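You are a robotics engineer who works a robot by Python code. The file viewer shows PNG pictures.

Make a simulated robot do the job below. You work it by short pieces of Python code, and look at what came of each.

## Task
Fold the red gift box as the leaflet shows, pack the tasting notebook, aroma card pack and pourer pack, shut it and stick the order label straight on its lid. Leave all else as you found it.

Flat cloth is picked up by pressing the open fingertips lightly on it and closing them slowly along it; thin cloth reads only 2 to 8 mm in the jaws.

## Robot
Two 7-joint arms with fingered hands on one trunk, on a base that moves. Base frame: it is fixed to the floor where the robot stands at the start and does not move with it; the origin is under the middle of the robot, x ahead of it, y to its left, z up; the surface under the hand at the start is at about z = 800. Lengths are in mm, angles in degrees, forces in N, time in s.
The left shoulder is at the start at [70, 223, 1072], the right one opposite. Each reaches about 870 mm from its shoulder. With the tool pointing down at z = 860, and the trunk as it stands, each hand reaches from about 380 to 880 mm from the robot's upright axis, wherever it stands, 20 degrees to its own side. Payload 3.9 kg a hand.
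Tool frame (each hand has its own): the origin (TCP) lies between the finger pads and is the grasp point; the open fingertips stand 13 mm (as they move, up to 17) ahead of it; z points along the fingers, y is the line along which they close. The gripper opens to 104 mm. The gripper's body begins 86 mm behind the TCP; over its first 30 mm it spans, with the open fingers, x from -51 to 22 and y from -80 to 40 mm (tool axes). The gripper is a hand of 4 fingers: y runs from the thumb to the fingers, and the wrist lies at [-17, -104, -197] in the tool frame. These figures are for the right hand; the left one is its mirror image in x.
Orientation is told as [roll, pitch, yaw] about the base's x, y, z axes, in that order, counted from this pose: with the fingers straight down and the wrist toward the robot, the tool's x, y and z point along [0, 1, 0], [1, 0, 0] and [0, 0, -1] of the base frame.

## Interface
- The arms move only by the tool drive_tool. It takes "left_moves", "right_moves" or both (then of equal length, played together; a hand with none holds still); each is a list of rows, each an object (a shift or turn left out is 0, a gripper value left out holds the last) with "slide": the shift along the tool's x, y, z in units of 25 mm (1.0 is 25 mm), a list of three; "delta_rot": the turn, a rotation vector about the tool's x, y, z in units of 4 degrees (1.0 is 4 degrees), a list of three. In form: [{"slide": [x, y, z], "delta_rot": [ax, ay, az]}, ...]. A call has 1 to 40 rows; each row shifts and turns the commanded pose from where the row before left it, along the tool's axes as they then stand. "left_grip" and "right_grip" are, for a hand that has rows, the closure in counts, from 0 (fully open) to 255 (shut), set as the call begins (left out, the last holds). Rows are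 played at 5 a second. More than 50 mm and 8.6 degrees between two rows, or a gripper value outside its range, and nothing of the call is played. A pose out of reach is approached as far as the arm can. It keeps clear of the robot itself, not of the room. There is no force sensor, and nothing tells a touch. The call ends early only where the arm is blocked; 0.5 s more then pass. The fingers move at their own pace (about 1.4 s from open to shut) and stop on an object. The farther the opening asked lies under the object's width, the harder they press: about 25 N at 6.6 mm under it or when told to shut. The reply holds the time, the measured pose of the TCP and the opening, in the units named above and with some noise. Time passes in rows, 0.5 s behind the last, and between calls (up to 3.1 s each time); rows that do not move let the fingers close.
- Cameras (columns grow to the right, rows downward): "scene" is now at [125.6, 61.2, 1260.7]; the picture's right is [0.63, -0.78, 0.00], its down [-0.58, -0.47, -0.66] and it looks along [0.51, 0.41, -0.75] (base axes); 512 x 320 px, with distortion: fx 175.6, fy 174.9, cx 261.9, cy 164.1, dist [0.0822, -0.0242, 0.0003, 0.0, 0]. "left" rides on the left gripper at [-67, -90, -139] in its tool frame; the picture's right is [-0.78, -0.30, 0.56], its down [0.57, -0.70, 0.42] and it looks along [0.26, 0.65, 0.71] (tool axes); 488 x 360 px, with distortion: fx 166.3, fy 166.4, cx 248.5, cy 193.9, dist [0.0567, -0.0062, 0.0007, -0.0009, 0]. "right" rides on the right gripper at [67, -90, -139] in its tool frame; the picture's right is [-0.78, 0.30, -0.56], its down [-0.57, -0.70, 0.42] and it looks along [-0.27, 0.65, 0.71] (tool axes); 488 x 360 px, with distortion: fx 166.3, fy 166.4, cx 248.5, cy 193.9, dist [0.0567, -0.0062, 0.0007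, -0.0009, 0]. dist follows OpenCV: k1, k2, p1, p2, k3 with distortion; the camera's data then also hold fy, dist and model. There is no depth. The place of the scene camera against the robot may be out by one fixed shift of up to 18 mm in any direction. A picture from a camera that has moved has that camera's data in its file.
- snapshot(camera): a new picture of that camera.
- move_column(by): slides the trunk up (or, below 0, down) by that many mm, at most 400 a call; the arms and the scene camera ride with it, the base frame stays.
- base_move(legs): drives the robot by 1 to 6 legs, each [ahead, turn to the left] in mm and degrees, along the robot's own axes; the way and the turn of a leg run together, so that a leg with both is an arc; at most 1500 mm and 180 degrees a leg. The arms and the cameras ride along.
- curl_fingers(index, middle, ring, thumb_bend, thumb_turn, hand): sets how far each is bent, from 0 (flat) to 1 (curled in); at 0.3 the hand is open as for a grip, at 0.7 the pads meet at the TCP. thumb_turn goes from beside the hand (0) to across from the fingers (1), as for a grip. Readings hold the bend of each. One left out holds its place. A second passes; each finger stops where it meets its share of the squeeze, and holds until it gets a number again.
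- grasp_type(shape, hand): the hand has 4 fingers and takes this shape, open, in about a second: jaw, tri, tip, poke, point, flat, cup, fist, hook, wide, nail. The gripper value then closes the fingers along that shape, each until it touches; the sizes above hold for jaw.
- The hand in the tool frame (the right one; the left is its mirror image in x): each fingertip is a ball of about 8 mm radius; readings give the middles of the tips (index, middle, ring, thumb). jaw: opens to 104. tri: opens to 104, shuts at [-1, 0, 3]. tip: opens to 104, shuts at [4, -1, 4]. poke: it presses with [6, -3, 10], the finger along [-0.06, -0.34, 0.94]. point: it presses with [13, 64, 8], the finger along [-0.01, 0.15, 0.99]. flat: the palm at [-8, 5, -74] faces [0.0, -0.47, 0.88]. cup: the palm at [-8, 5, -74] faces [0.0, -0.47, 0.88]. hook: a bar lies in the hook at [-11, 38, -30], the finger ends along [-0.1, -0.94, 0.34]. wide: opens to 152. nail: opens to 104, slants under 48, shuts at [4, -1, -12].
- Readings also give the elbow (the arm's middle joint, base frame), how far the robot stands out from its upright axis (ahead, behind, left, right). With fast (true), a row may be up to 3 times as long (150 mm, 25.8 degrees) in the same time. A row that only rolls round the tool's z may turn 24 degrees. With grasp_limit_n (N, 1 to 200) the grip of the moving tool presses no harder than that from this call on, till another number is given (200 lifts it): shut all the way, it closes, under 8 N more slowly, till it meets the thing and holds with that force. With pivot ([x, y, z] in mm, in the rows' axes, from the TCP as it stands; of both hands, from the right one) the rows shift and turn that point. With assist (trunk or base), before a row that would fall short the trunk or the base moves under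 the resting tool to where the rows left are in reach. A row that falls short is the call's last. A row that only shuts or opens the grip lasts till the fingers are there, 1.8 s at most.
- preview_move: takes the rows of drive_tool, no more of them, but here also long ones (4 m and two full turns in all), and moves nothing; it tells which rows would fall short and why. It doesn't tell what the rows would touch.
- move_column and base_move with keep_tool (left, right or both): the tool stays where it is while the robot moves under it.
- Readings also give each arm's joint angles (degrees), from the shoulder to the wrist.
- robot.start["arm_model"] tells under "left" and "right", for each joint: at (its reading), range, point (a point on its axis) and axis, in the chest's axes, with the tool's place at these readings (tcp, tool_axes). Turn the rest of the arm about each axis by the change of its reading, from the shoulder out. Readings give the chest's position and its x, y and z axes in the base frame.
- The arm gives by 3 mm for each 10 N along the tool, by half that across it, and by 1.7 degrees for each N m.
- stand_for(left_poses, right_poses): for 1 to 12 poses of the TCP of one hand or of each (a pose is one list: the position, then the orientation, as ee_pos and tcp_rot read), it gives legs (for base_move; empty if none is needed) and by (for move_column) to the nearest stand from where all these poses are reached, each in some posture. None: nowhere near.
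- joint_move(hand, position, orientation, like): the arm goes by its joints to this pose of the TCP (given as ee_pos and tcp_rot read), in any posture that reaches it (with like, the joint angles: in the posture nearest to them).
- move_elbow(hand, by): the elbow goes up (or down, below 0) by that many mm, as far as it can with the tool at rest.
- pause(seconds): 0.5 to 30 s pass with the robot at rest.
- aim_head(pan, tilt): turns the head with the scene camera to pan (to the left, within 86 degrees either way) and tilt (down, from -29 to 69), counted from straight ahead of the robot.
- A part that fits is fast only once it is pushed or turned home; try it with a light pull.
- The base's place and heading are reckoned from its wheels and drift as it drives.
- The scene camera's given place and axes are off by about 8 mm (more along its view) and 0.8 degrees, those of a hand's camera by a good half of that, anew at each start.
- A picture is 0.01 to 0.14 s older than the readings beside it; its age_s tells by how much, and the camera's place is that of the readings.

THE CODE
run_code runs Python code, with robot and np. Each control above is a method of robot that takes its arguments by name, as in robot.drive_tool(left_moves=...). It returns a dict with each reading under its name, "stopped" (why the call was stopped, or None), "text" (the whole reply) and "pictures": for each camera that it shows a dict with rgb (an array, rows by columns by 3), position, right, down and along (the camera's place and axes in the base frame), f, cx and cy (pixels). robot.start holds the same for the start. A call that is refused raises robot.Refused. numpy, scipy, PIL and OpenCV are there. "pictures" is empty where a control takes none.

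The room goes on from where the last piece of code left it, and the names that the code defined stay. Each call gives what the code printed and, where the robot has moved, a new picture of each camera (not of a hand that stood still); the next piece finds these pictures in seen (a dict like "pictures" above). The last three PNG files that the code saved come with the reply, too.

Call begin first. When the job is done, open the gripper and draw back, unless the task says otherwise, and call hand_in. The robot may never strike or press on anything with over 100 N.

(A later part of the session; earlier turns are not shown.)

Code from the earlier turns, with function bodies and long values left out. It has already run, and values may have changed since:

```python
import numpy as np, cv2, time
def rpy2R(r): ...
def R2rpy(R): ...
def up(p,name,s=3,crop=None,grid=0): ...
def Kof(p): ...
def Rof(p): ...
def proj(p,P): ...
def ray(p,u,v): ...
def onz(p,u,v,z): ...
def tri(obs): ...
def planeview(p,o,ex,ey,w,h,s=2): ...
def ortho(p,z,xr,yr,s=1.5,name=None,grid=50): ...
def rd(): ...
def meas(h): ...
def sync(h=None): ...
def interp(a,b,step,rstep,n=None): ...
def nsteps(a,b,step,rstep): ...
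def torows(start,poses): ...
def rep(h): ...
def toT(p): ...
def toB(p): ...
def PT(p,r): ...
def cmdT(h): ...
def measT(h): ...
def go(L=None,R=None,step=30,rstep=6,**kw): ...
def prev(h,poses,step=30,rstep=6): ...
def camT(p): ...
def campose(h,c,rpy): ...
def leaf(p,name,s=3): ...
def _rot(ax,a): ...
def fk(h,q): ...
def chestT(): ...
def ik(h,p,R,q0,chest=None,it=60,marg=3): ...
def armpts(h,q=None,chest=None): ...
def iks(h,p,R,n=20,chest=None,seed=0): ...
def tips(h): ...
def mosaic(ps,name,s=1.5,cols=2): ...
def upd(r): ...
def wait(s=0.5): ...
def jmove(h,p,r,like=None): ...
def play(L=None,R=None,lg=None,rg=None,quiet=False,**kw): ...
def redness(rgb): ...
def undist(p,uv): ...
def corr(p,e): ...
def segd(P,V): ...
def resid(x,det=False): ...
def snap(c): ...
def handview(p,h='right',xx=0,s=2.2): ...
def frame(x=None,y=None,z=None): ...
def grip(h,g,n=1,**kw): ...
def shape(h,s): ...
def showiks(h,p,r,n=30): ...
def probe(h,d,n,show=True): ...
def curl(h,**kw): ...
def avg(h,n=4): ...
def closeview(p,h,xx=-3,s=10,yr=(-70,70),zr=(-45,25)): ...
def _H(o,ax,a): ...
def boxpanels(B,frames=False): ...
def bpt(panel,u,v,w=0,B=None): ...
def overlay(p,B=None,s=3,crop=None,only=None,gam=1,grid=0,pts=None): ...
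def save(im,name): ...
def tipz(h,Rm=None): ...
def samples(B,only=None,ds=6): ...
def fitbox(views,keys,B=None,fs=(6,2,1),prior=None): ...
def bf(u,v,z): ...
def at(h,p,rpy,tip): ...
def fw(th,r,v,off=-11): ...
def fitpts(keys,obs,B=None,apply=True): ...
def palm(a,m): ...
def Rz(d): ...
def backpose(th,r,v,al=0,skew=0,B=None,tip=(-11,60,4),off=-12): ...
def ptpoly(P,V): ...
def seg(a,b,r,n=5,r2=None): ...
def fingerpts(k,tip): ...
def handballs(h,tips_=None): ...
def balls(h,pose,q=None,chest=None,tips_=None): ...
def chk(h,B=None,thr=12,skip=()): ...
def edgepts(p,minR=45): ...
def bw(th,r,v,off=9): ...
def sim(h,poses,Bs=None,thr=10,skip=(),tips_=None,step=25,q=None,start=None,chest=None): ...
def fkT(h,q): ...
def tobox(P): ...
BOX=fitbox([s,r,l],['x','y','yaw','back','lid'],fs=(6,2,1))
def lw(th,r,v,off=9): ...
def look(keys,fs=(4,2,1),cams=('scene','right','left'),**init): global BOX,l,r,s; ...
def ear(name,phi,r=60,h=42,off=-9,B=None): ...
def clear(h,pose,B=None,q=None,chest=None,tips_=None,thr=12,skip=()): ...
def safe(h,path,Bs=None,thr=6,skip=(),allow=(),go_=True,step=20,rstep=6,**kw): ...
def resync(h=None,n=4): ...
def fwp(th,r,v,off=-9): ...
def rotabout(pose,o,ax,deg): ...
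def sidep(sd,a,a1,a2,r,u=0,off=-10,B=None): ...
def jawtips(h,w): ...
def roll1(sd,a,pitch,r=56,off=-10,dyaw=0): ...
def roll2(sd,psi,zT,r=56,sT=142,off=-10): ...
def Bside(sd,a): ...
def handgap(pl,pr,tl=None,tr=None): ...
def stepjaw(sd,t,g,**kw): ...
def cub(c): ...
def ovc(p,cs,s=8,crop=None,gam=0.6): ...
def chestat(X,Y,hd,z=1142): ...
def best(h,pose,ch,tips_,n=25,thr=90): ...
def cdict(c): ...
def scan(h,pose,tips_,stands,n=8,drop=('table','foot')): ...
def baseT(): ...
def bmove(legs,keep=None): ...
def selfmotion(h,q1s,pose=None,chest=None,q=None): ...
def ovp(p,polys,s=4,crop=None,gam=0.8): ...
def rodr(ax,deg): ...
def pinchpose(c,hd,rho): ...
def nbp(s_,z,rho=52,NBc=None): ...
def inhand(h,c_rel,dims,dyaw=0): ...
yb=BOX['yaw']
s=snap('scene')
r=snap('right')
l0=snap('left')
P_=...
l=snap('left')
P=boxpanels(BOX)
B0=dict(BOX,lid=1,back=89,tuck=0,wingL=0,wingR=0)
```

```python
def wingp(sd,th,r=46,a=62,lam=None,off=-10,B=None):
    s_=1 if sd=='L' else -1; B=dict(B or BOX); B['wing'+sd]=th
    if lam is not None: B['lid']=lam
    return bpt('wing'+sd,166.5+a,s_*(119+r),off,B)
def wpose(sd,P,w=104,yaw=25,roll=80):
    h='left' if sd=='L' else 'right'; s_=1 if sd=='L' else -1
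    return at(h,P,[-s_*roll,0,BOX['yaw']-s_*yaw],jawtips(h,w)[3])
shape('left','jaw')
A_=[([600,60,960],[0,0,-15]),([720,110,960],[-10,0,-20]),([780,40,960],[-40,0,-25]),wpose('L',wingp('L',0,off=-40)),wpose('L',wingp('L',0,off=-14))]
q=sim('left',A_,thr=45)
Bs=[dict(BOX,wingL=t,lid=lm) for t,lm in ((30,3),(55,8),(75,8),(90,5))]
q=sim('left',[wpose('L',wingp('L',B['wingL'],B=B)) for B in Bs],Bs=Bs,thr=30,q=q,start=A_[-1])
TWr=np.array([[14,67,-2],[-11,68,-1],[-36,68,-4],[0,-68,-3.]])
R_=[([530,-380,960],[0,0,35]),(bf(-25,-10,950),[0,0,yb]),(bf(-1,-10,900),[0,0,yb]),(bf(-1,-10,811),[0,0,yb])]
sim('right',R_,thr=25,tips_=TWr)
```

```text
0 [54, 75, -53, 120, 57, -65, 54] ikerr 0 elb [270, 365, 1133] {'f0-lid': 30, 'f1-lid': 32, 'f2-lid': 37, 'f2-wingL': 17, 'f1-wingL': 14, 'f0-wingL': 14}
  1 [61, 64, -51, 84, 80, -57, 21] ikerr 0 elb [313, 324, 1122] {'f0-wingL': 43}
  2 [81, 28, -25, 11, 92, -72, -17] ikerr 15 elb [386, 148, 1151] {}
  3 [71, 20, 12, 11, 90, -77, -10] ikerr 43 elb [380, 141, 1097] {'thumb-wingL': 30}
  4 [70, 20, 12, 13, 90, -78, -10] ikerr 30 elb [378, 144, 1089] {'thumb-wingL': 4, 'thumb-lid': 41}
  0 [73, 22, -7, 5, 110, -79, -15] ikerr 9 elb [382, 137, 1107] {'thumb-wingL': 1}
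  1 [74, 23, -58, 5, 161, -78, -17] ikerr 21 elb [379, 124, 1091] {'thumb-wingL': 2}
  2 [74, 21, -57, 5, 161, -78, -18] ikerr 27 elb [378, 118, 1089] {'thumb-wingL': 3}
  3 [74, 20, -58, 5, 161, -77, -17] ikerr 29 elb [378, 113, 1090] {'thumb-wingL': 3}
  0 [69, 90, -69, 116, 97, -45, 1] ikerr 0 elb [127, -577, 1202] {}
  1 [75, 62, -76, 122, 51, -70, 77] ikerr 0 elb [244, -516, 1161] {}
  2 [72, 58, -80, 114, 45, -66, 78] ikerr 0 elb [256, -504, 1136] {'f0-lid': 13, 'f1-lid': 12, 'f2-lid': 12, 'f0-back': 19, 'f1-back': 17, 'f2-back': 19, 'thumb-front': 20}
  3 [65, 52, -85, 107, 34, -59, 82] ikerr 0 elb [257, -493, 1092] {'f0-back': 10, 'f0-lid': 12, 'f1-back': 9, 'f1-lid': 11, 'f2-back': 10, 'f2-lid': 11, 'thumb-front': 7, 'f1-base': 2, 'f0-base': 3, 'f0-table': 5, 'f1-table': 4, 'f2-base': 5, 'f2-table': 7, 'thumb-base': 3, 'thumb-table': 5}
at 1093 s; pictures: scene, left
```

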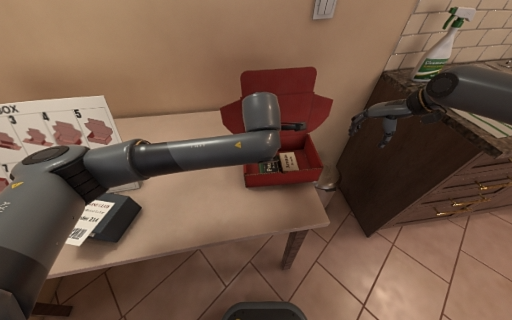

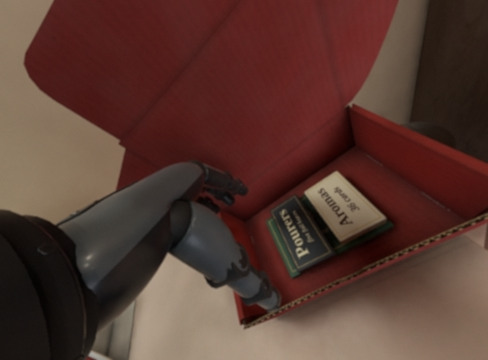

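```python
safe('left',[([550,0,950],[0,0,-10]),([590,130,950],[0,0,-10]),([700,140,950],[0,0,-10])],thr=20)
bmove([[55,0]],'left')
look(('x','y','yaw','lid'),cams=('scene','right')); yb=BOX['yaw']
A_=[([750,100,950],[-15,0,-10]),([775,30,950],[-50,0,-10]),wpose('L',wingp('L',0,off=-35),yaw=10),wpose('L',wingp('L',0,off=-14),yaw=10)]
q=sim('left',A_,thr=45)
Bs=[dict(BOX,wingL=t,lid=lm) for t,lm in ((30,3),(55,8),(75,8),(90,5))]
q=sim('left',[wpose('L',wingp('L',B['wingL'],B=B),yaw=10+B['wingL']/7) for B in Bs],Bs=Bs,thr=30,q=q,start=A_[-1])
Bs=[dict(BOX,wingL=t,lid=0) for t in (90,110,135)]
q=sim('left',[wpose('L',wingp('L',B['wingL'],B=B),w=w,yaw=23) for B,w in zip(Bs,(48,48,40))],Bs=Bs,thr=30,q=q,tips_=jawtips('left',46),start=wpose('L',wingp('L',90),yaw=23))
```

```text
left T pos [700.7 138.7 949.8] rpy [ -0.   -0.1 -10.1] err [ 0.7 -1.3 -0.2] 0.1deg w 94.0 q [58, 69, -55, 95, 63, -60, 39]
base None [  34.1  -78.9   -6.3 1138.9] False [ 52.  79. -52. 110.  62. -59.  46.]
{'x': 574.2, 'y': -201.4, 'yaw': -0.3, 'lid': -3.4} median px 0.34 n 702
  0 [55, 68, -50, 94, 74, -54, 39] ikerr 0 elb [343, 340, 1116] {}
  1 [50, 56, -39, 77, 103, -45, 25] ikerr 0 elb [361, 306, 1066] {'wrist-leaflet': 44}
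  2 [41, 40, -26, 70, 121, -42, 13] ikerr 0 elb [355, 262, 996] {'thumb-wingL': 26}
  3 [37, 44, -26, 78, 121, -39, 16] ikerr 0 elb [339, 281, 993] {'thumb-lid': 41, 'thumb-wingL': 5}
  0 [34, 46, -26, 84, 123, -41, 16] ikerr 0 elb [325, 295, 989] {'thumb-wingL': 2}
  1 [33, 46, -26, 87, 123, -42, 16] ikerr 0 elb [320, 297, 985] {'thumb-wingL': 2}
  2 [33, 45, -27, 87, 123, -44, 15] ikerr 0 elb [324, 291, 983] {'thumb-wingL': 3}
  3 [35, 43, -28, 85, 123, -45, 15] ikerr 0 elb [332, 282, 984] {'thumb-wingL': 2}
  0 [32, 47, -27, 91, 124, -44, 16] ikerr 0 elb [316, 301, 984] {'f0-lid': 3, 'f0-wingL': 11, 'f1-lid': 4, 'f1-wingL': 11, 'f2-lid': 7, 'f2-wingL': 9, 'thumb-lid': 22, 'thumb-wingL': -5, 'f2-back': 27}
  1 [33, 46, -29, 92, 123, -42, 17] ikerr 0 elb [321, 295, 984] {'f0-lid': 2, 'f0-wingL': 19, 'f1-lid': 4, 'f1-wingL': 22, 'f2-back': 27, 'f2-lid': 7, 'f2-wingL': 19, 'thumb-wingL': 0}
  2 [35, 44, -31, 91, 121, -40, 18] ikerr 0 elb [329, 285, 983] {'f0-lid': 5, 'f1-lid': 7, 'f2-back': 28, 'f2-lid': 10, 'thumb-lid': 29, 'thumb-wingL': 4}
at 1103 s; pictures: scene, right, left
```

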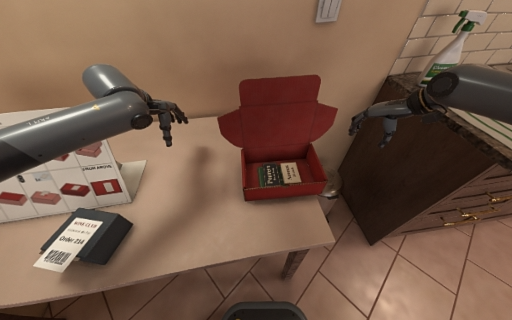

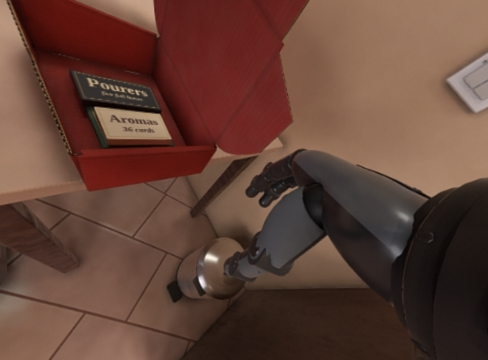

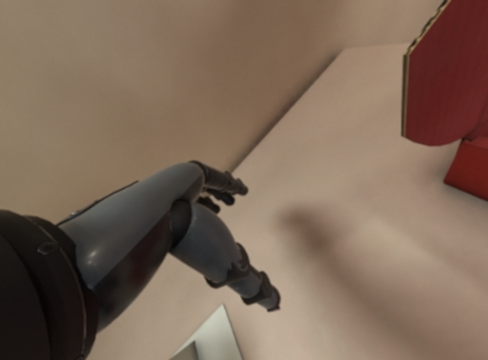

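```python
shape('right','wide'); grip('right',54,grasp_limit_n=200); wait(0.4); print(rd()['right_fingertips'])
safe('right',[([530,-380,960],[0,0,35]),(bf(-25,-10,950),[0,0,yb]),(bf(-1,-10,900),[0,0,yb]),(bf(-1,-10,840),[0,0,yb])],thr=5)
r=snap('right'); save(overlay(r,s=3,crop=(100,80,400,360),gam=0.7),'a.png'); print(np.round([tobox(p) for p in tips('right')],1).tolist())
safe('left',A_[:3],thr=15)
l=snap('left'); save(overlay(l,s=2.2,gam=0.7),'b.png')
```

```text
Traceback (most recent call last):
  File "code189", line 1, in <module>
    shape('right','wide'); grip('right',54,grasp_limit_n=200); wait(0.4); print(rd()['right_fingertips'])
                                                               ~~~~^^^^^
  File "code11", line 11, in wait
    def wait(s=0.5): return upd(robot.pause(seconds=s))
                                ~~~~~~~~~~~^^^^^^^^^^^
Refused: 0.4 is not a number from 0.5 to 30
at 1108 s; pictures: scene, right
```

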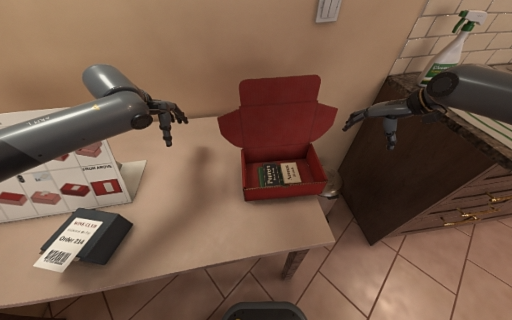

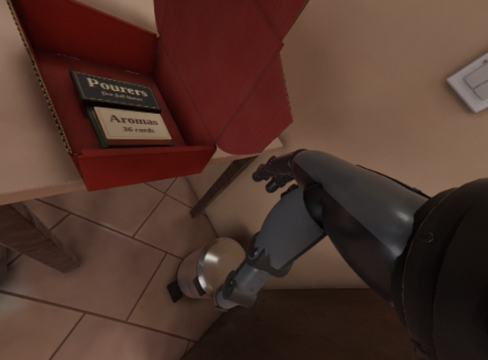

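```python
print(rd()['right_fingertips'])
safe('right',[([530,-380,960],[0,0,35]),(bf(-25,-10,950),[0,0,yb]),(bf(-1,-10,900),[0,0,yb]),(bf(-1,-10,840),[0,0,yb])],thr=5)
r=snap('right'); save(overlay(r,s=3,crop=(100,80,400,360),gam=0.7),'a.png'); print(np.round([tobox(p) for p in tips('right')],1).tolist())
safe('left',A_[:3],thr=15)
l=snap('left'); save(overlay(l,s=2.2,gam=0.7),'b.png')
```

```text
[[13.5, 66.7, -0.2], [-11.1, 67.0, 0.1], [-36.1, 66.9, -3.8], [-0.4, -68.6, -2.8]]
right T pos [ 573.7 -209.3  841.9] rpy [ 0.1 -0.1  0.1] err [0.6 2.1 1.9] 0.4deg w 118.4 q [62, 58, -81, 121, 32, -67, 84]
[[64.9, 5.8, 844.4], [66.7, -18.5, 841.9], [66.7, -43.5, 845.8], [-69.0, -8.7, 844.6]]
left T pos [760.1 -45.2 944. ] rpy [-80.   -0.2 -10.3] err [0.4 0.5 0.3] 0.2deg w 94.0 q [40, 39, -24, 70, 119, -43, 14]
at 1120 s; pictures: scene, right, left, a.png, b.png
```

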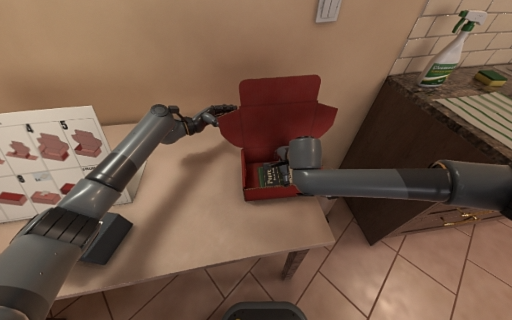

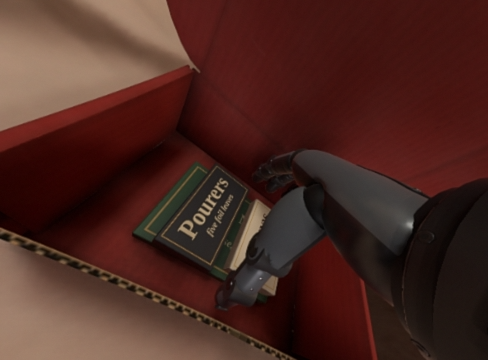

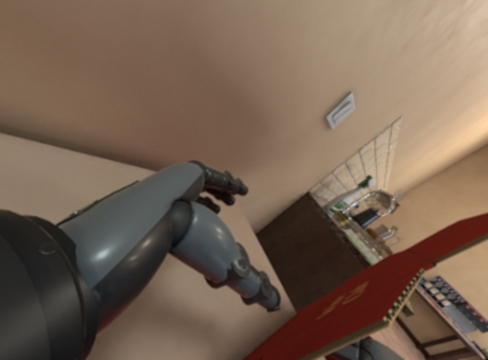

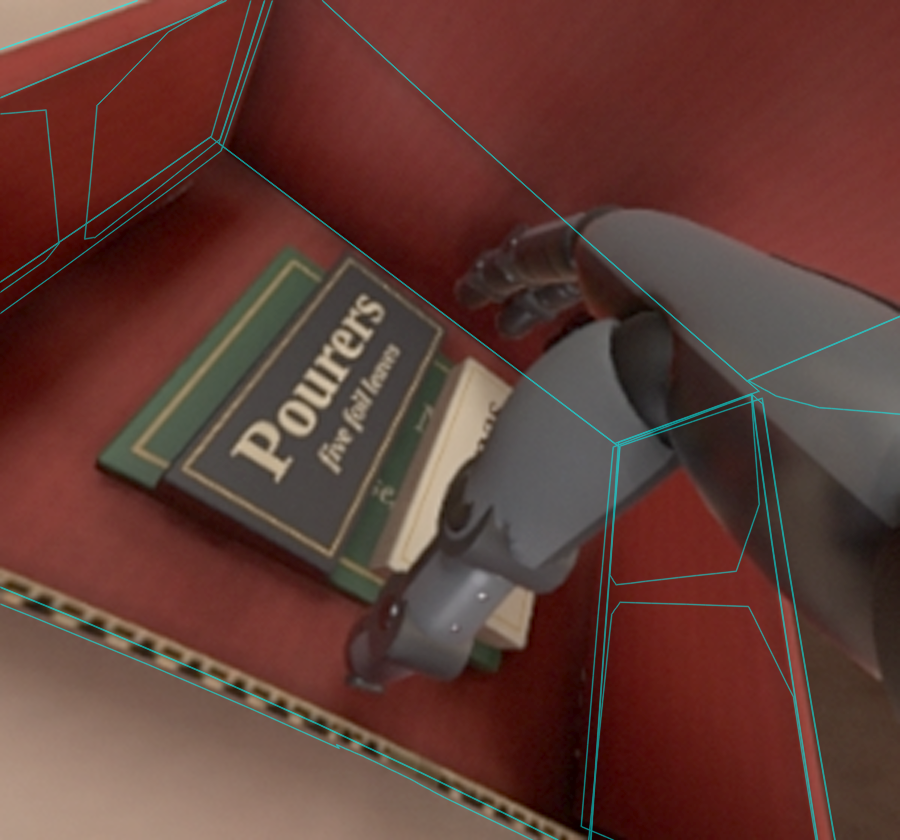

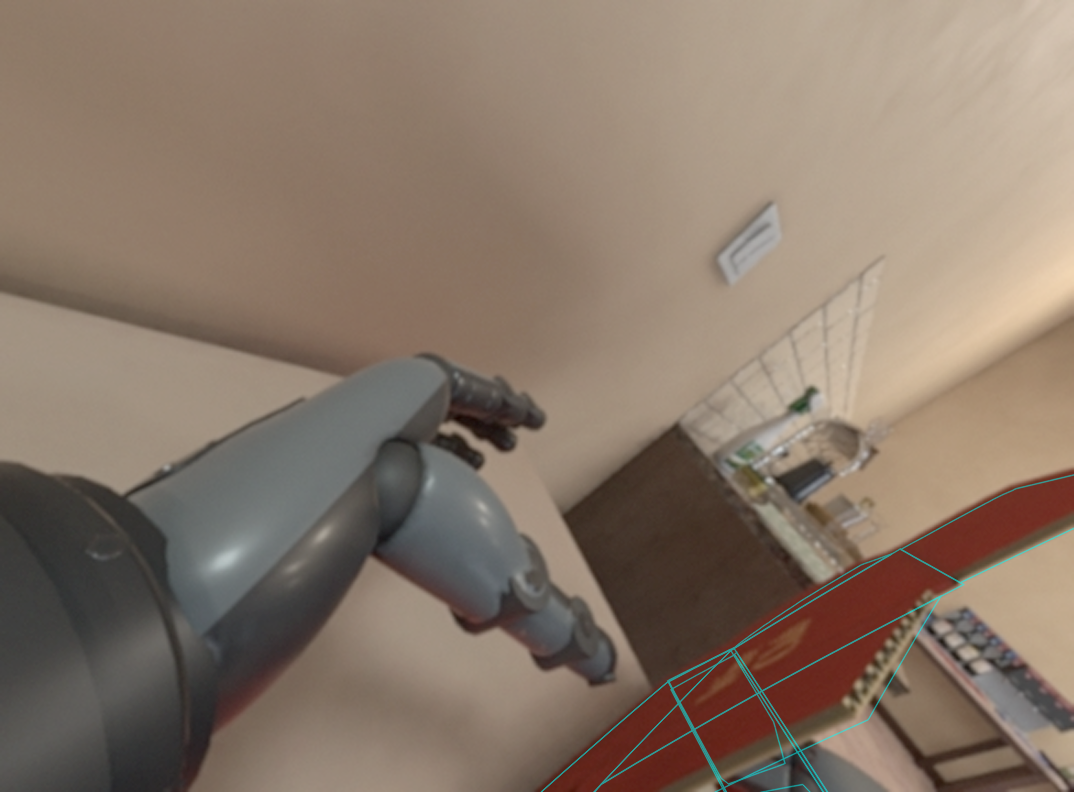

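```python
go(R=[(bf(0,-12,815),[0,0,yb]),(bf(0,-12,802),[0,0,yb])],step=6); print(np.round([tobox(p) for p in tips('right')],1).tolist())
print(rd()['left_fingertips'])
go(L=[wpose('L',wingp('L',0,off=-12),yaw=10),wpose('L',wingp('L',18,lam=0),yaw=12),wpose('L',wingp('L',35,lam=3),yaw=15)],step=8)
BOX.update(wingL=35,lid=3)
look(('lid','wingL','x','y','yaw'),cams=('scene','left','right'))
save(overlay(s,s=5,crop=(190,60,350,210),gam=0.7),'a.png'); save(overlay(l,s=2.2,gam=0.7),'b.png')
```

```text
right T pos [ 575.1 -211.9  809.3] rpy [ 0.  -1.1 -0. ] err [1.  1.6 7.3] 1.1deg w 119.1 q [59, 56, -84, 118, 26, -64, 86]
[[66.2, 3.1, 813.0], [67.9, -21.4, 811.7], [67.9, -46.2, 814.4], [-67.7, -11.1, 810.8]]
[[-10.9, 58.7, 3.0], [10.8, 59.8, 3.9], [35.1, 60.6, 0.2], [0.3, -60.1, 0.5]]
left T pos [697.9 -51.2 946.2] rpy [-80.1   0.2 -15.3] err [-0.7  2.   0.3] 0.2deg w 92.7 q [33, 45, -25, 84, 122, -42, 17]
{'lid': 15.9, 'wingL': 25.9, 'x': 583.2, 'y': -203.0, 'yaw': 0.1} median px 0.74 n 1116
at 1128 s; pictures: scene, right, left, a.png, b.png
```

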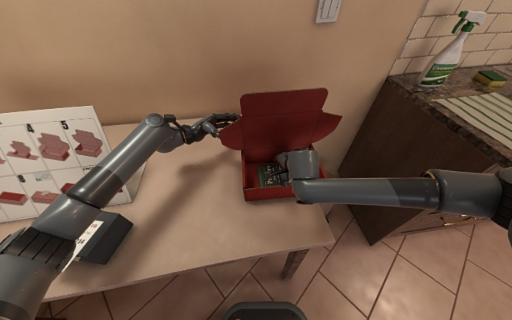

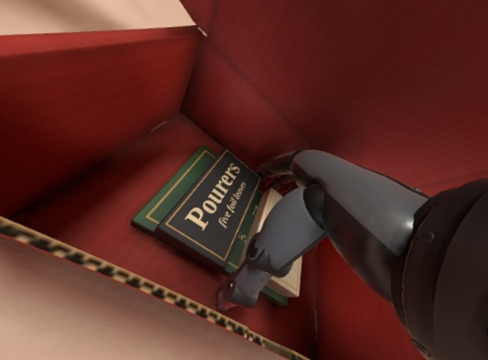

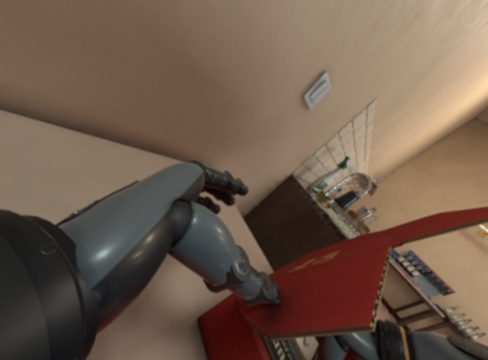

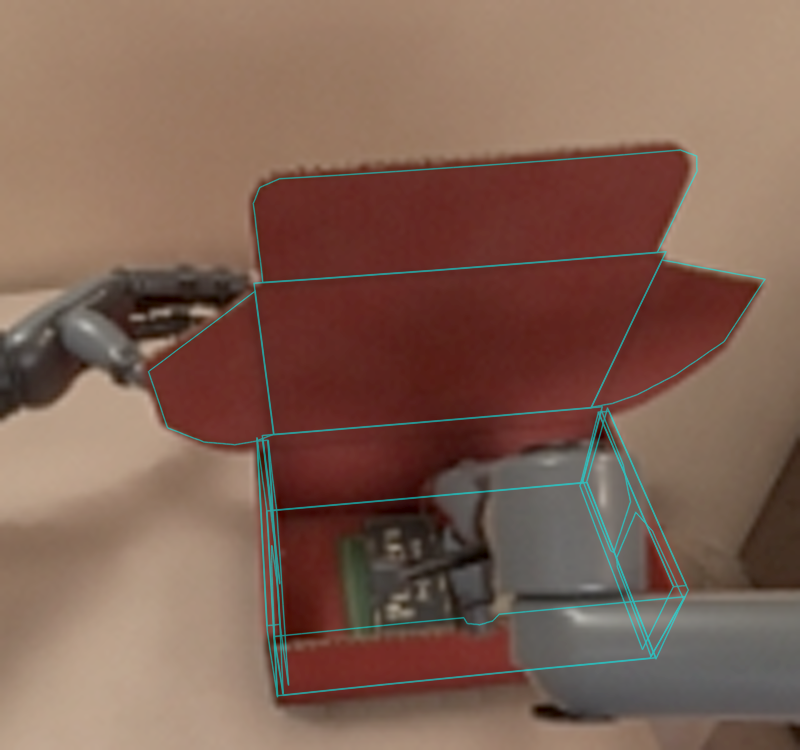

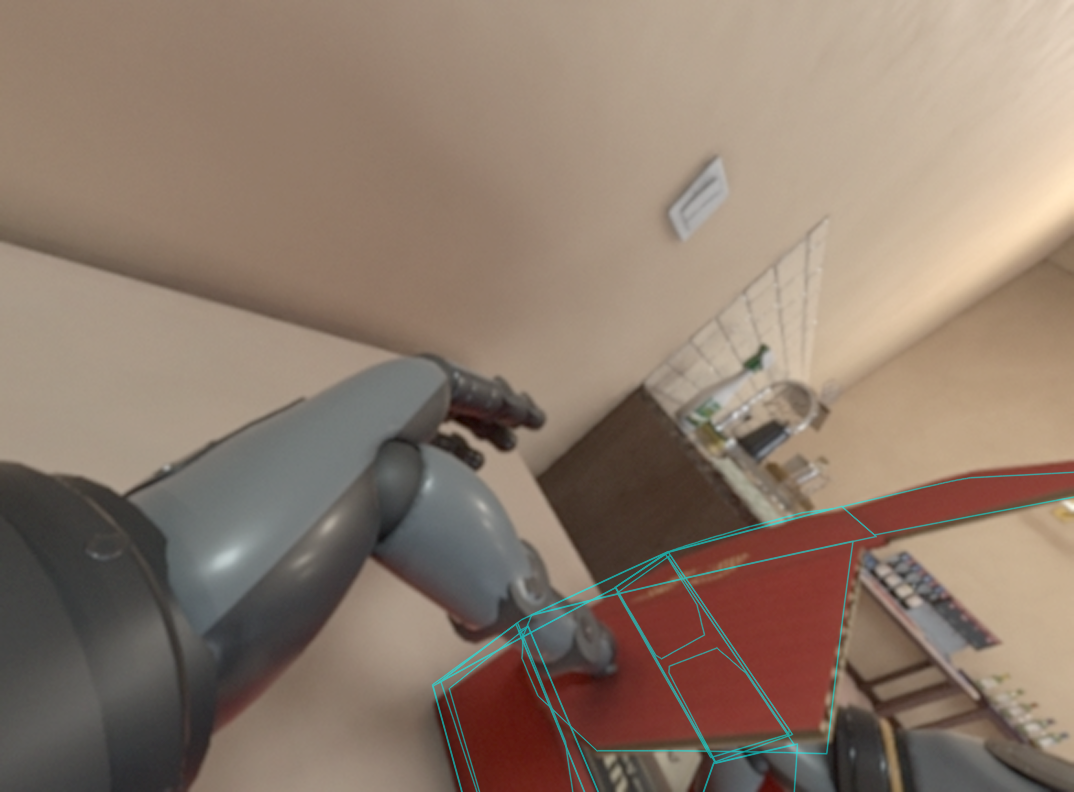

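```python
BOX.update(x=574.2,y=-201.4,yaw=-0.3,lid=11,wingL=25)
BOX=fitbox([s,l],('lid','wingL','tuck'),fs=(4,2,1))
save(overlay(s,s=5,crop=(190,60,350,210),gam=0.7),'a.png'); save(overlay(l,s=2.2,gam=0.7),'b.png')
print(np.round(tobox(tips('left')[3]),1))
```

```text
{'lid': 14.1, 'wingL': 16.8, 'tuck': -3.0} median px 0.41 n 580
[ 66.3 164.8 945.9]
at 1128 s; pictures: a.png, b.png
```

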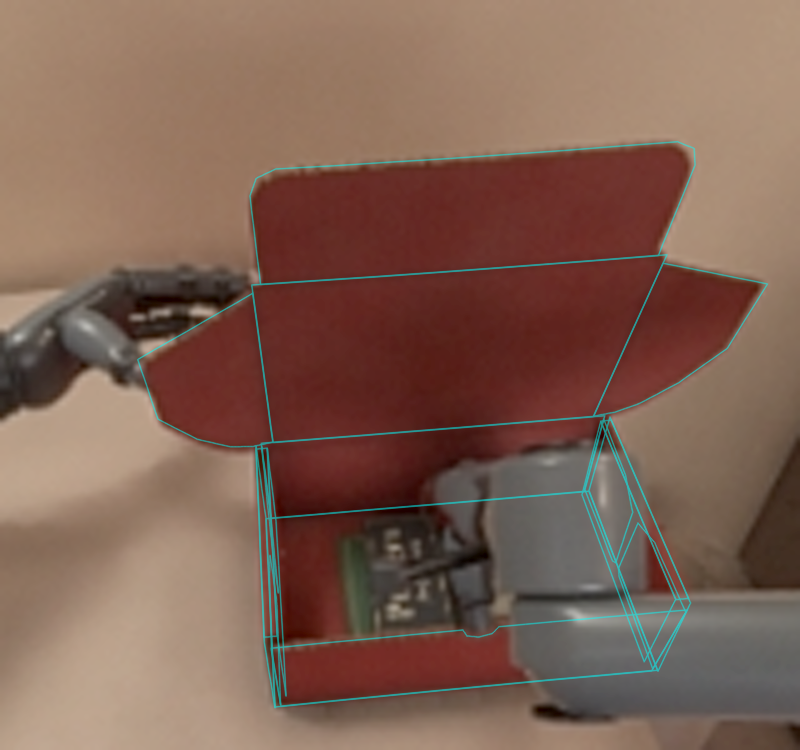

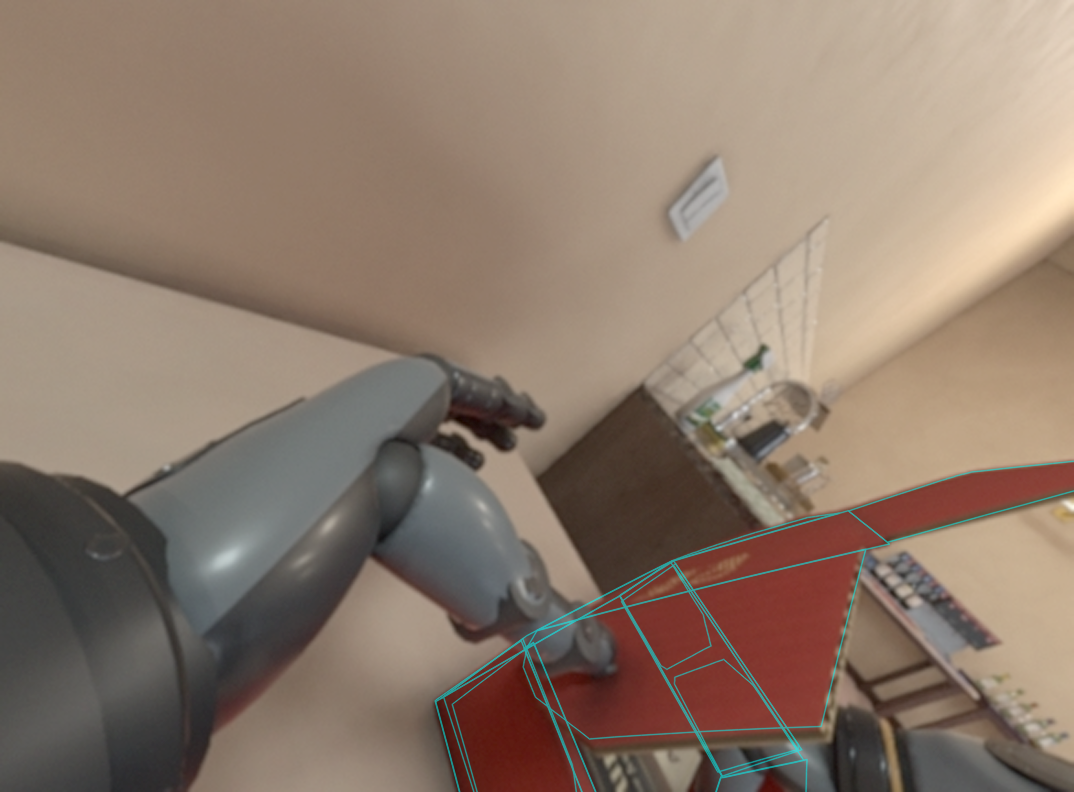

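```python
def wsolve(P,lam,off=10):
    # P in box coords (|v|); returns theta, r, a, margin to edge
    l_=np.radians(lam-1); du=P[0]-85.7; dz=P[2]-884.2
    a=-du*np.sin(l_)+dz*np.cos(l_); f_=-du*np.cos(l_)-dz*np.sin(l_); g=abs(P[1])-119
    D=np.hypot(f_,g); r_=np.sqrt(max(D*D-off*off,1)); th=np.degrees(np.arctan2(f_,g)+np.arcsin(min(off/D,1)))
    b=np.interp(a,[0.5,3.5,12.5,34.5,70,131,156.5],[0,15,31,52,72.6,72.6,0])
    return int(th),int(r_),int(a),int(b-r_)
TP=[(55,160,938),(42,153,930),(33,144,927),(28,134,927),(28,122,930),(32,110,936),(40,98,942)]
for P in TP: print(P,[wsolve(P,lm) for lm in (0,10,20,30)])
```

```text
(55, 160, 938) [(48, 50, 53, 12), (40, 45, 57, 20), (29, 41, 60, 25), (15, 39, 61, 28)]
(42, 153, 930) [(62, 55, 45, 3), (58, 48, 52, 13), (51, 41, 57, 23), (40, 36, 61, 31)]
(33, 144, 927) [(74, 58, 41, -1), (72, 50, 50, 10), (68, 42, 57, 22), (61, 34, 62, 34)]
(28, 134, 927) [(85, 59, 41, -3), (84, 51, 51, 10), (83, 42, 59, 24), (80, 31, 65, 38)]
(28, 122, 930) [(96, 57, 44, 0), (98, 48, 54, 14), (100, 38, 62, 29), (104, 26, 68, 44)]
(32, 110, 936) [(109, 54, 50, 7), (113, 44, 59, 21), (121, 33, 66, 36), (137, 21, 71, 51)]
(40, 98, 942) [(125, 50, 56, 14), (134, 40, 64, 28), (148, 30, 69, 41), (174, 21, 72, 50)]
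at 1128 s; pictures: none, as the robot has not moved
```

```python
def wstep(sd,P,yaw,w=104,g=None,fit=True):
    s_=1 if sd=='L' else -1; kw={} if g is None else {('lg' if sd=='L' else 'rg'):g}
    go(**{sd:wpose(sd,bf(P[0],s_*P[1],P[2]),w=w,yaw=yaw)},step=6,quiet=True,**kw)
    if fit: wfit(sd)
def wfit(sd,lams=None):
    global BOX,s,l,r
    h='left' if sd=='L' else 'right'; s=snap('scene'); c=snap(h); P=tobox(tips(h)[3])
    B=dict(BOX); B['wing'+sd]=wsolve(P,B['lid'])[0]
    B=fitbox([s,c],('lid',),B=B,fs=(8,4,2)); B['wing'+sd]=wsolve(P,B['lid'])[0]; print('thumb',np.round(P),wsolve(P,B['lid']))
    BOX=fitbox([s,c],('lid','wing'+sd),B=B,fs=(3,1.5,1))
    save(overlay(s,s=5,crop=(180,60,360,220),gam=0.7),'a.png'); save(overlay(c,s=2.2,gam=0.7),'b.png')
wstep('L',(55,161,935),17,fit=False); BOX['lid']=20; wstep('L',(42,155,927),20)
```

```text
{'lid': 18.6} median px 0.63 n 594
thumb [ 49. 154. 931.] (44, 39, 55, 24)
{'lid': 18.5, 'wingL': 47.1} median px 0.56 n 594
at 1133 s; pictures: scene, left, a.png, b.png
```

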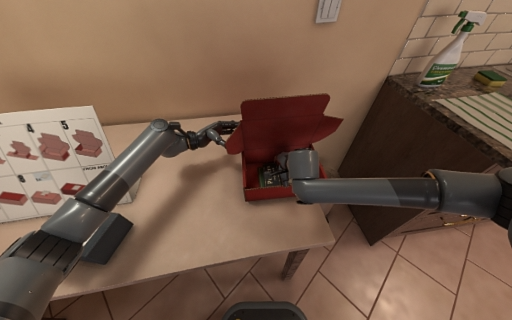

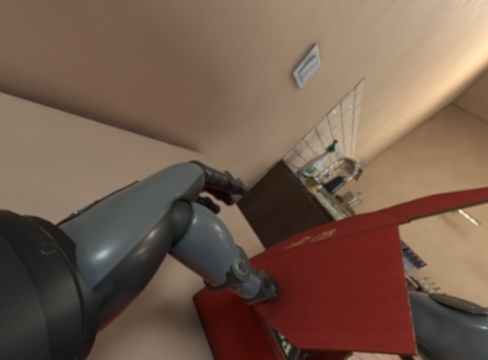

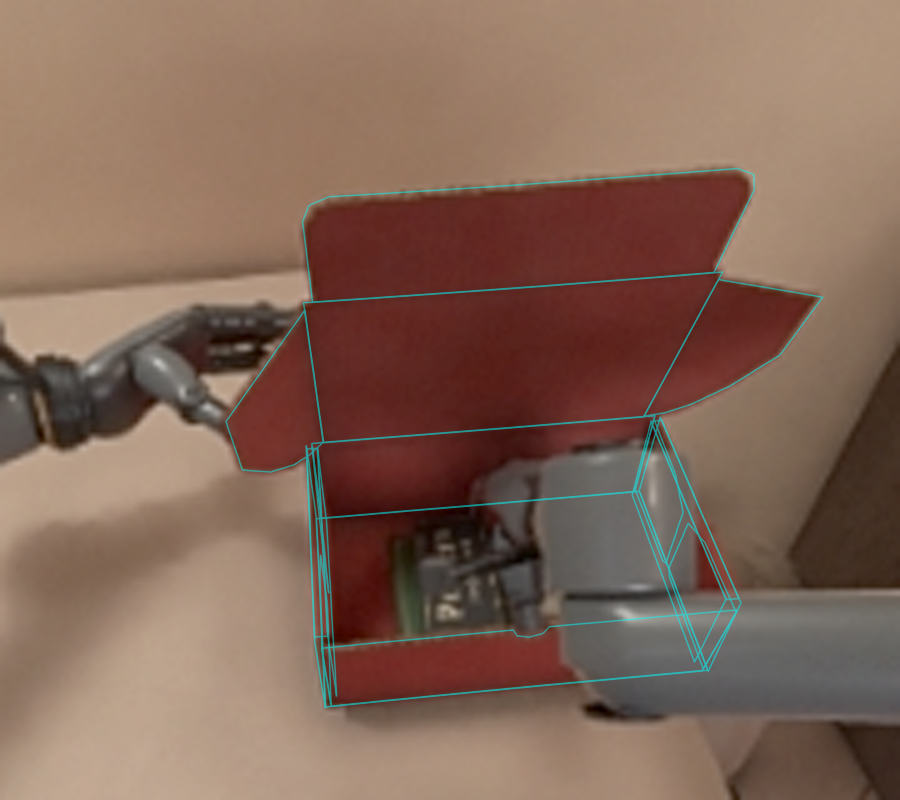

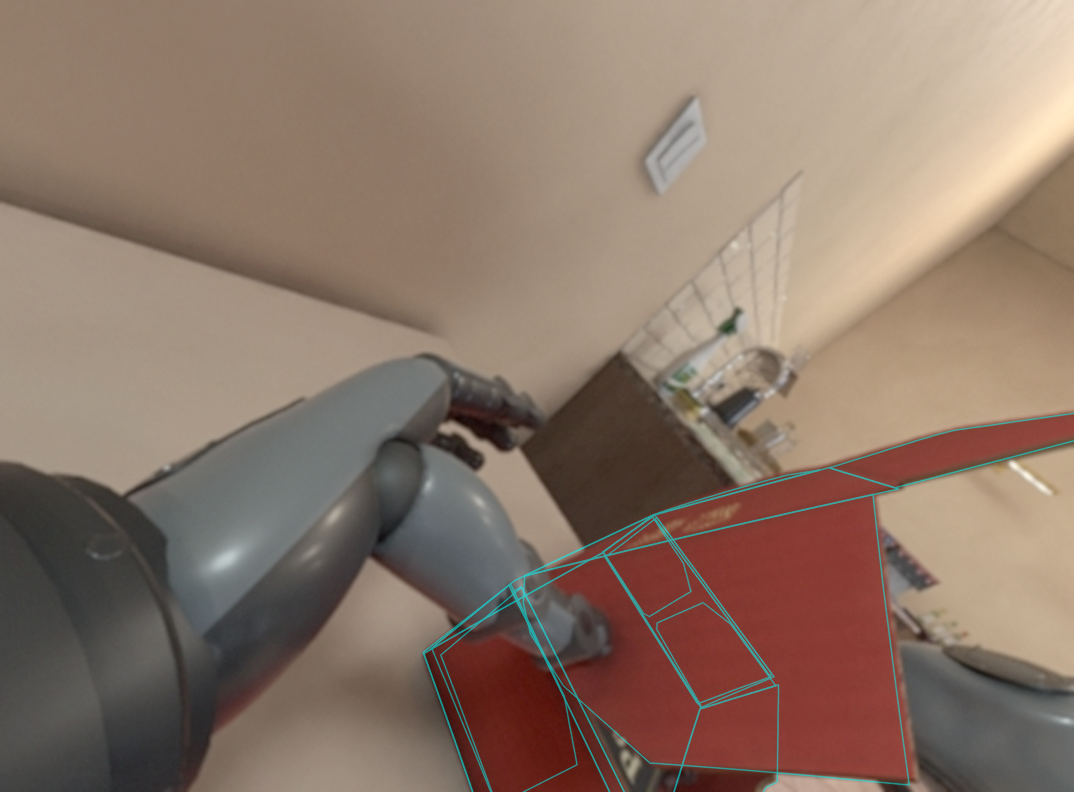

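```python
wstep('L',(30,147,929),23,fit=False); wstep('L',(25,134,932),27)
```

```text
{'lid': 14.2} median px 1.21 n 644
thumb [ 30. 135. 932.] (81, 45, 59, 21)
{'lid': 14.0, 'wingL': 45.2} median px 0.88 n 644
at 1138 s; pictures: scene, right, left, a.png, b.png
```

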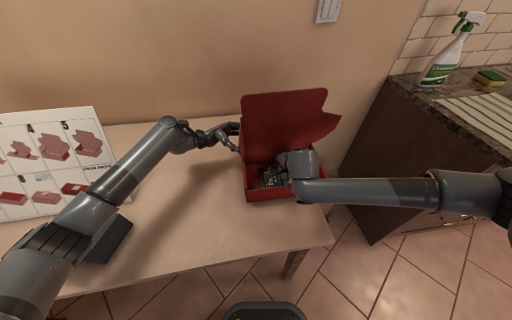

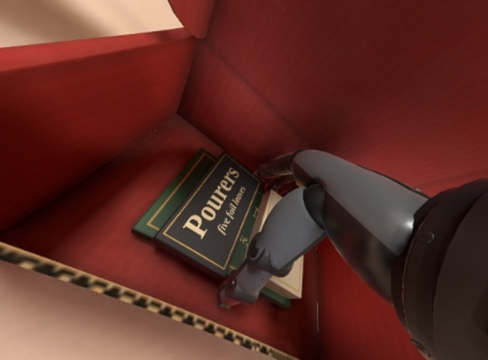

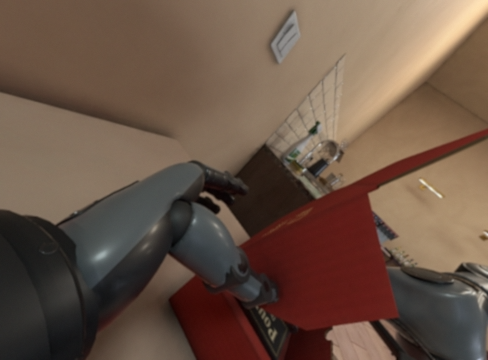

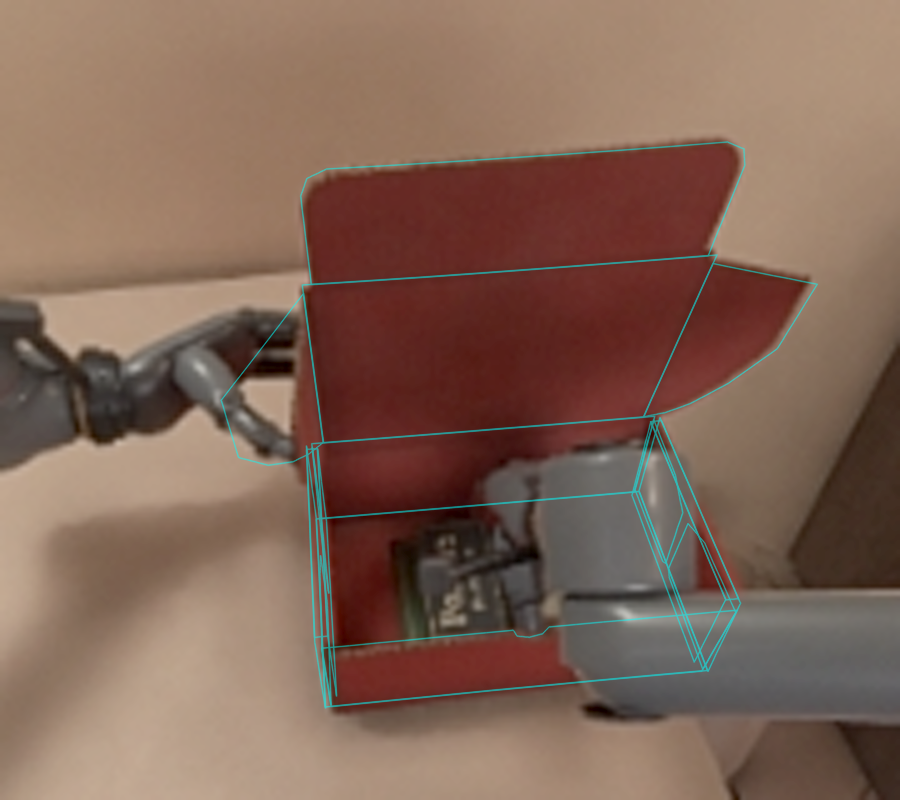

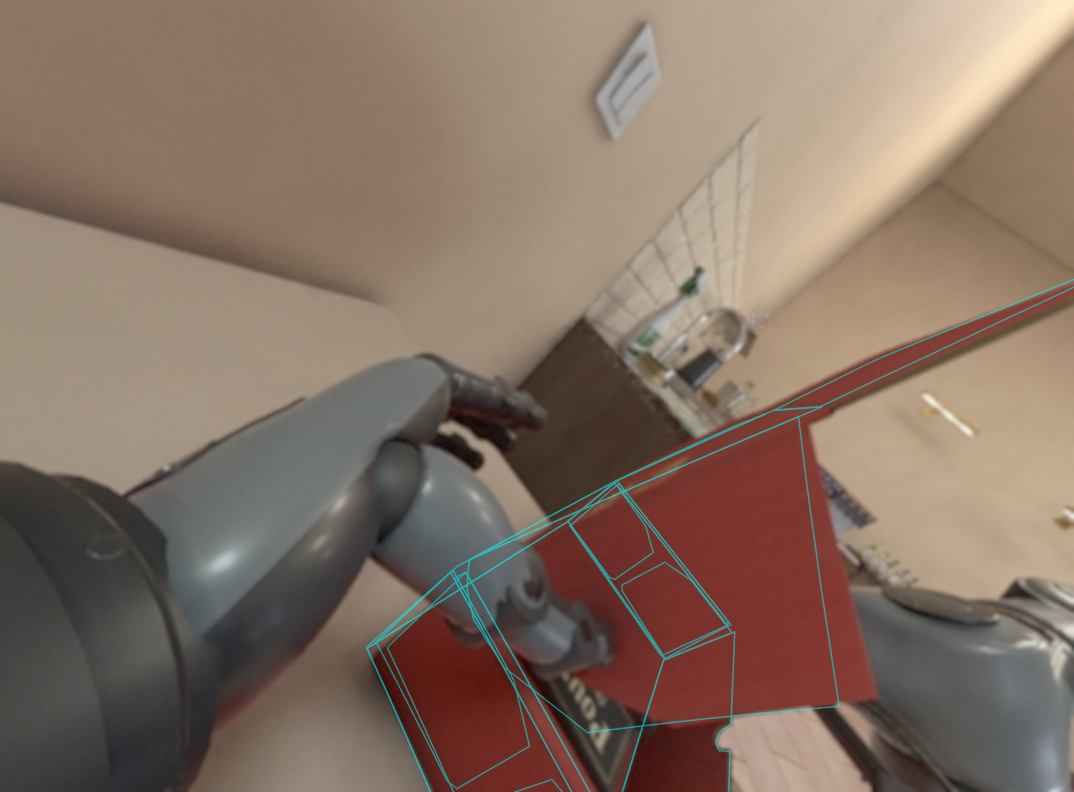

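```python
BOX.update(wingL=80,lid=14,yaw=2,x=573,y=-202)
s=snap('scene'); l=snap('left'); r=snap('right')
BOX=fitbox([s,l],('x','y','yaw','lid'),fs=(3,1.5,1))
print(np.round(tobox(tips('left')[3])),wsolve(tobox(tips('left')[3]),BOX['lid']))
save(overlay(s,s=5,crop=(180,60,360,220),gam=0.7),'a.png'); save(overlay(l,s=2.2,gam=0.7),'b.png'); save(overlay(r,s=2.2,gam=0.7),'c.png')
```

```text
{'x': 572.2, 'y': -202.2, 'yaw': 1.5, 'lid': 13.1} median px 0.30 n 654
[ 36. 135. 932.] (81, 40, 57, 25)
at 1141 s; pictures: a.png, b.png, c.png
```

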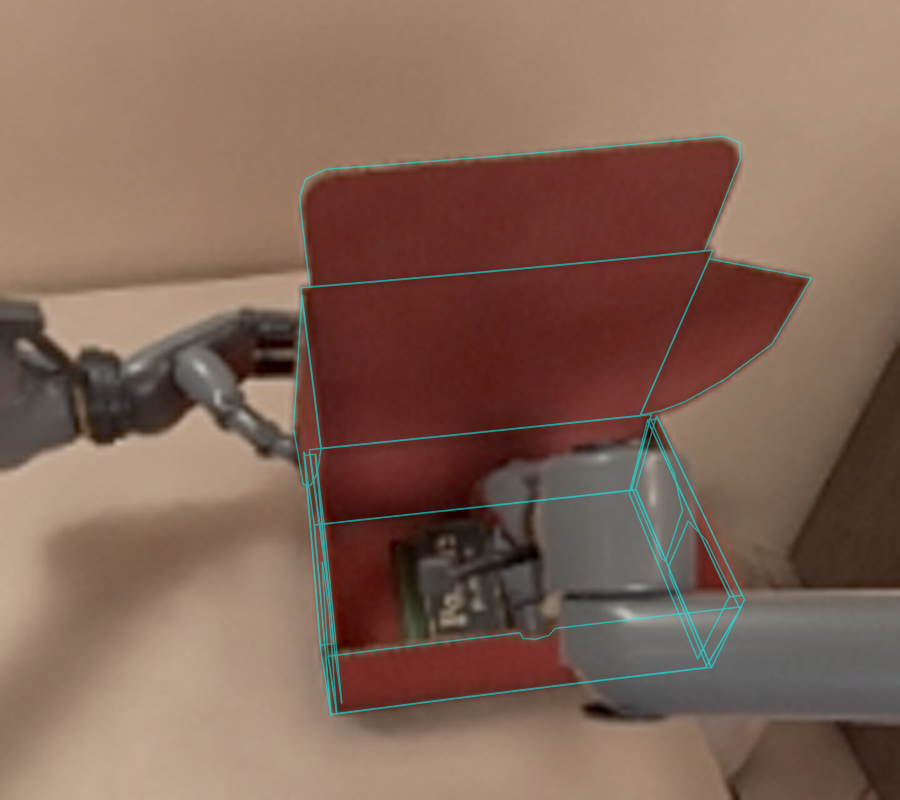

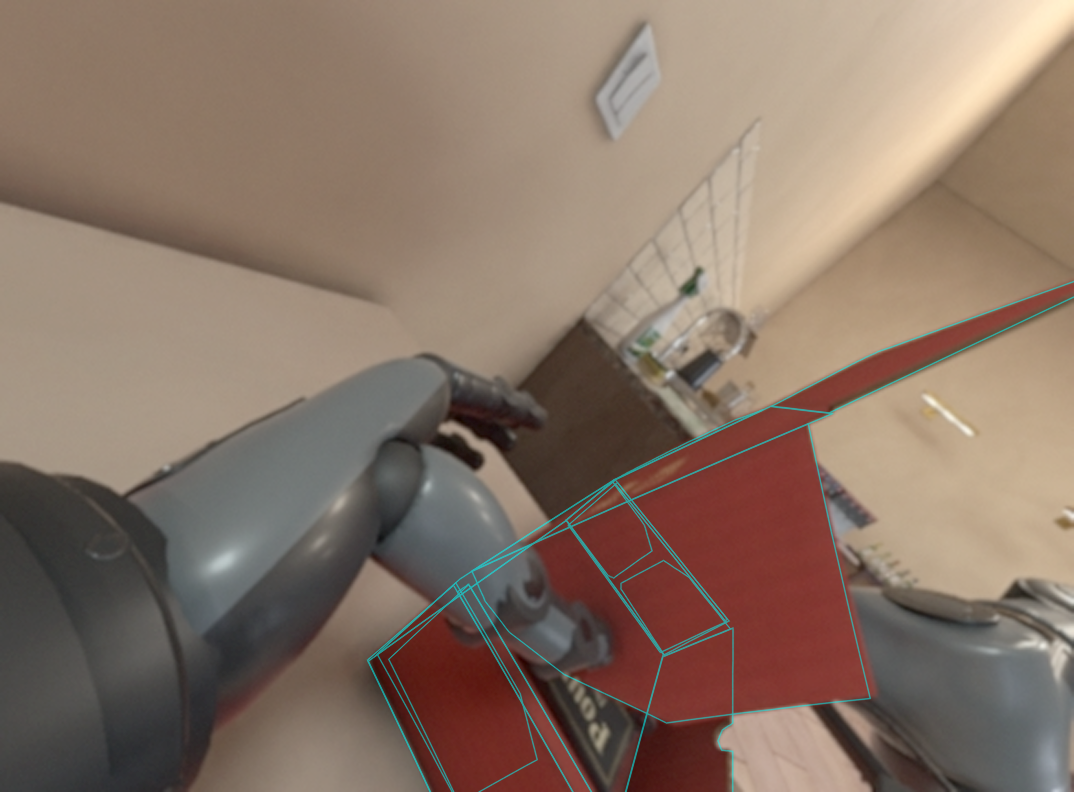

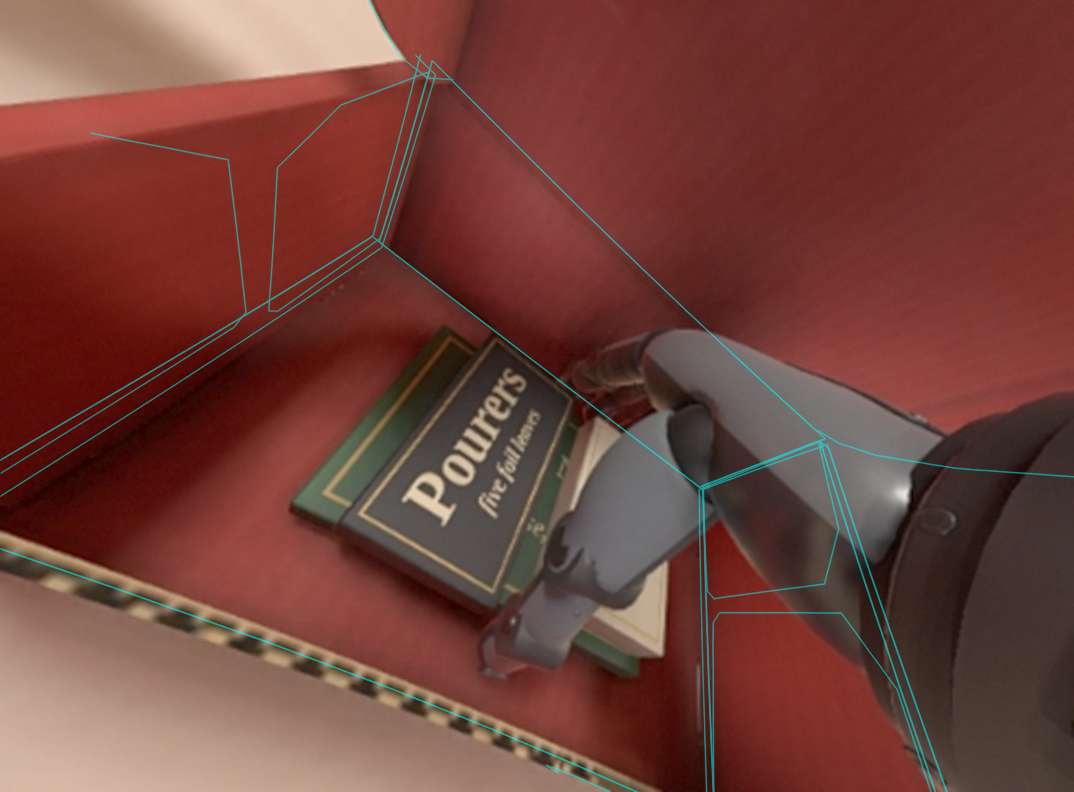

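```python
def gw(w): return int(np.clip(round(255*(1-w/104)),0,255))
for P,w,yw in (((31,131,938),84,29),((31,127,942),66,30),((33,116,945),57,28),((38,104,946),50,25)):
    wstep('L',P,yw,w=w,g=gw(w),fit=False); T_=[tobox(p) for p in tips('left')]; print(np.round(T_).astype(int).tolist(),rd()['left_gripper_width'])
BOX.update(wingL=118,lid=2)
s=snap('scene'); l=snap('left'); r=snap('right')
BOX=fitbox([s,l],('x','y','yaw','lid'),fs=(5,2,1)); print(wsolve(tobox(tips('left')[3]),BOX['lid']))
save(overlay(s,s=5,crop=(180,60,360,220),gam=0.7),'a.png'); save(overlay(l,s=2.2,gam=0.7),'b.png')
```

```text
[[116, 82, 950], [117, 86, 927], [121, 92, 906], [29, 134, 938]] 84.7
[[100, 84, 953], [102, 87, 931], [105, 95, 910], [26, 130, 944]] 70.4
[[94, 81, 956], [95, 85, 936], [100, 90, 914], [29, 120, 945]] 56.8
[[93, 75, 958], [95, 78, 936], [96, 86, 915], [37, 105, 947]] 48.6
{'x': 571.7, 'y': -200.9, 'yaw': 1.3, 'lid': 2.4} median px 0.24 n 498
(119, 48, 63, 20)
at 1146 s; pictures: scene, left, a.png, b.png
```

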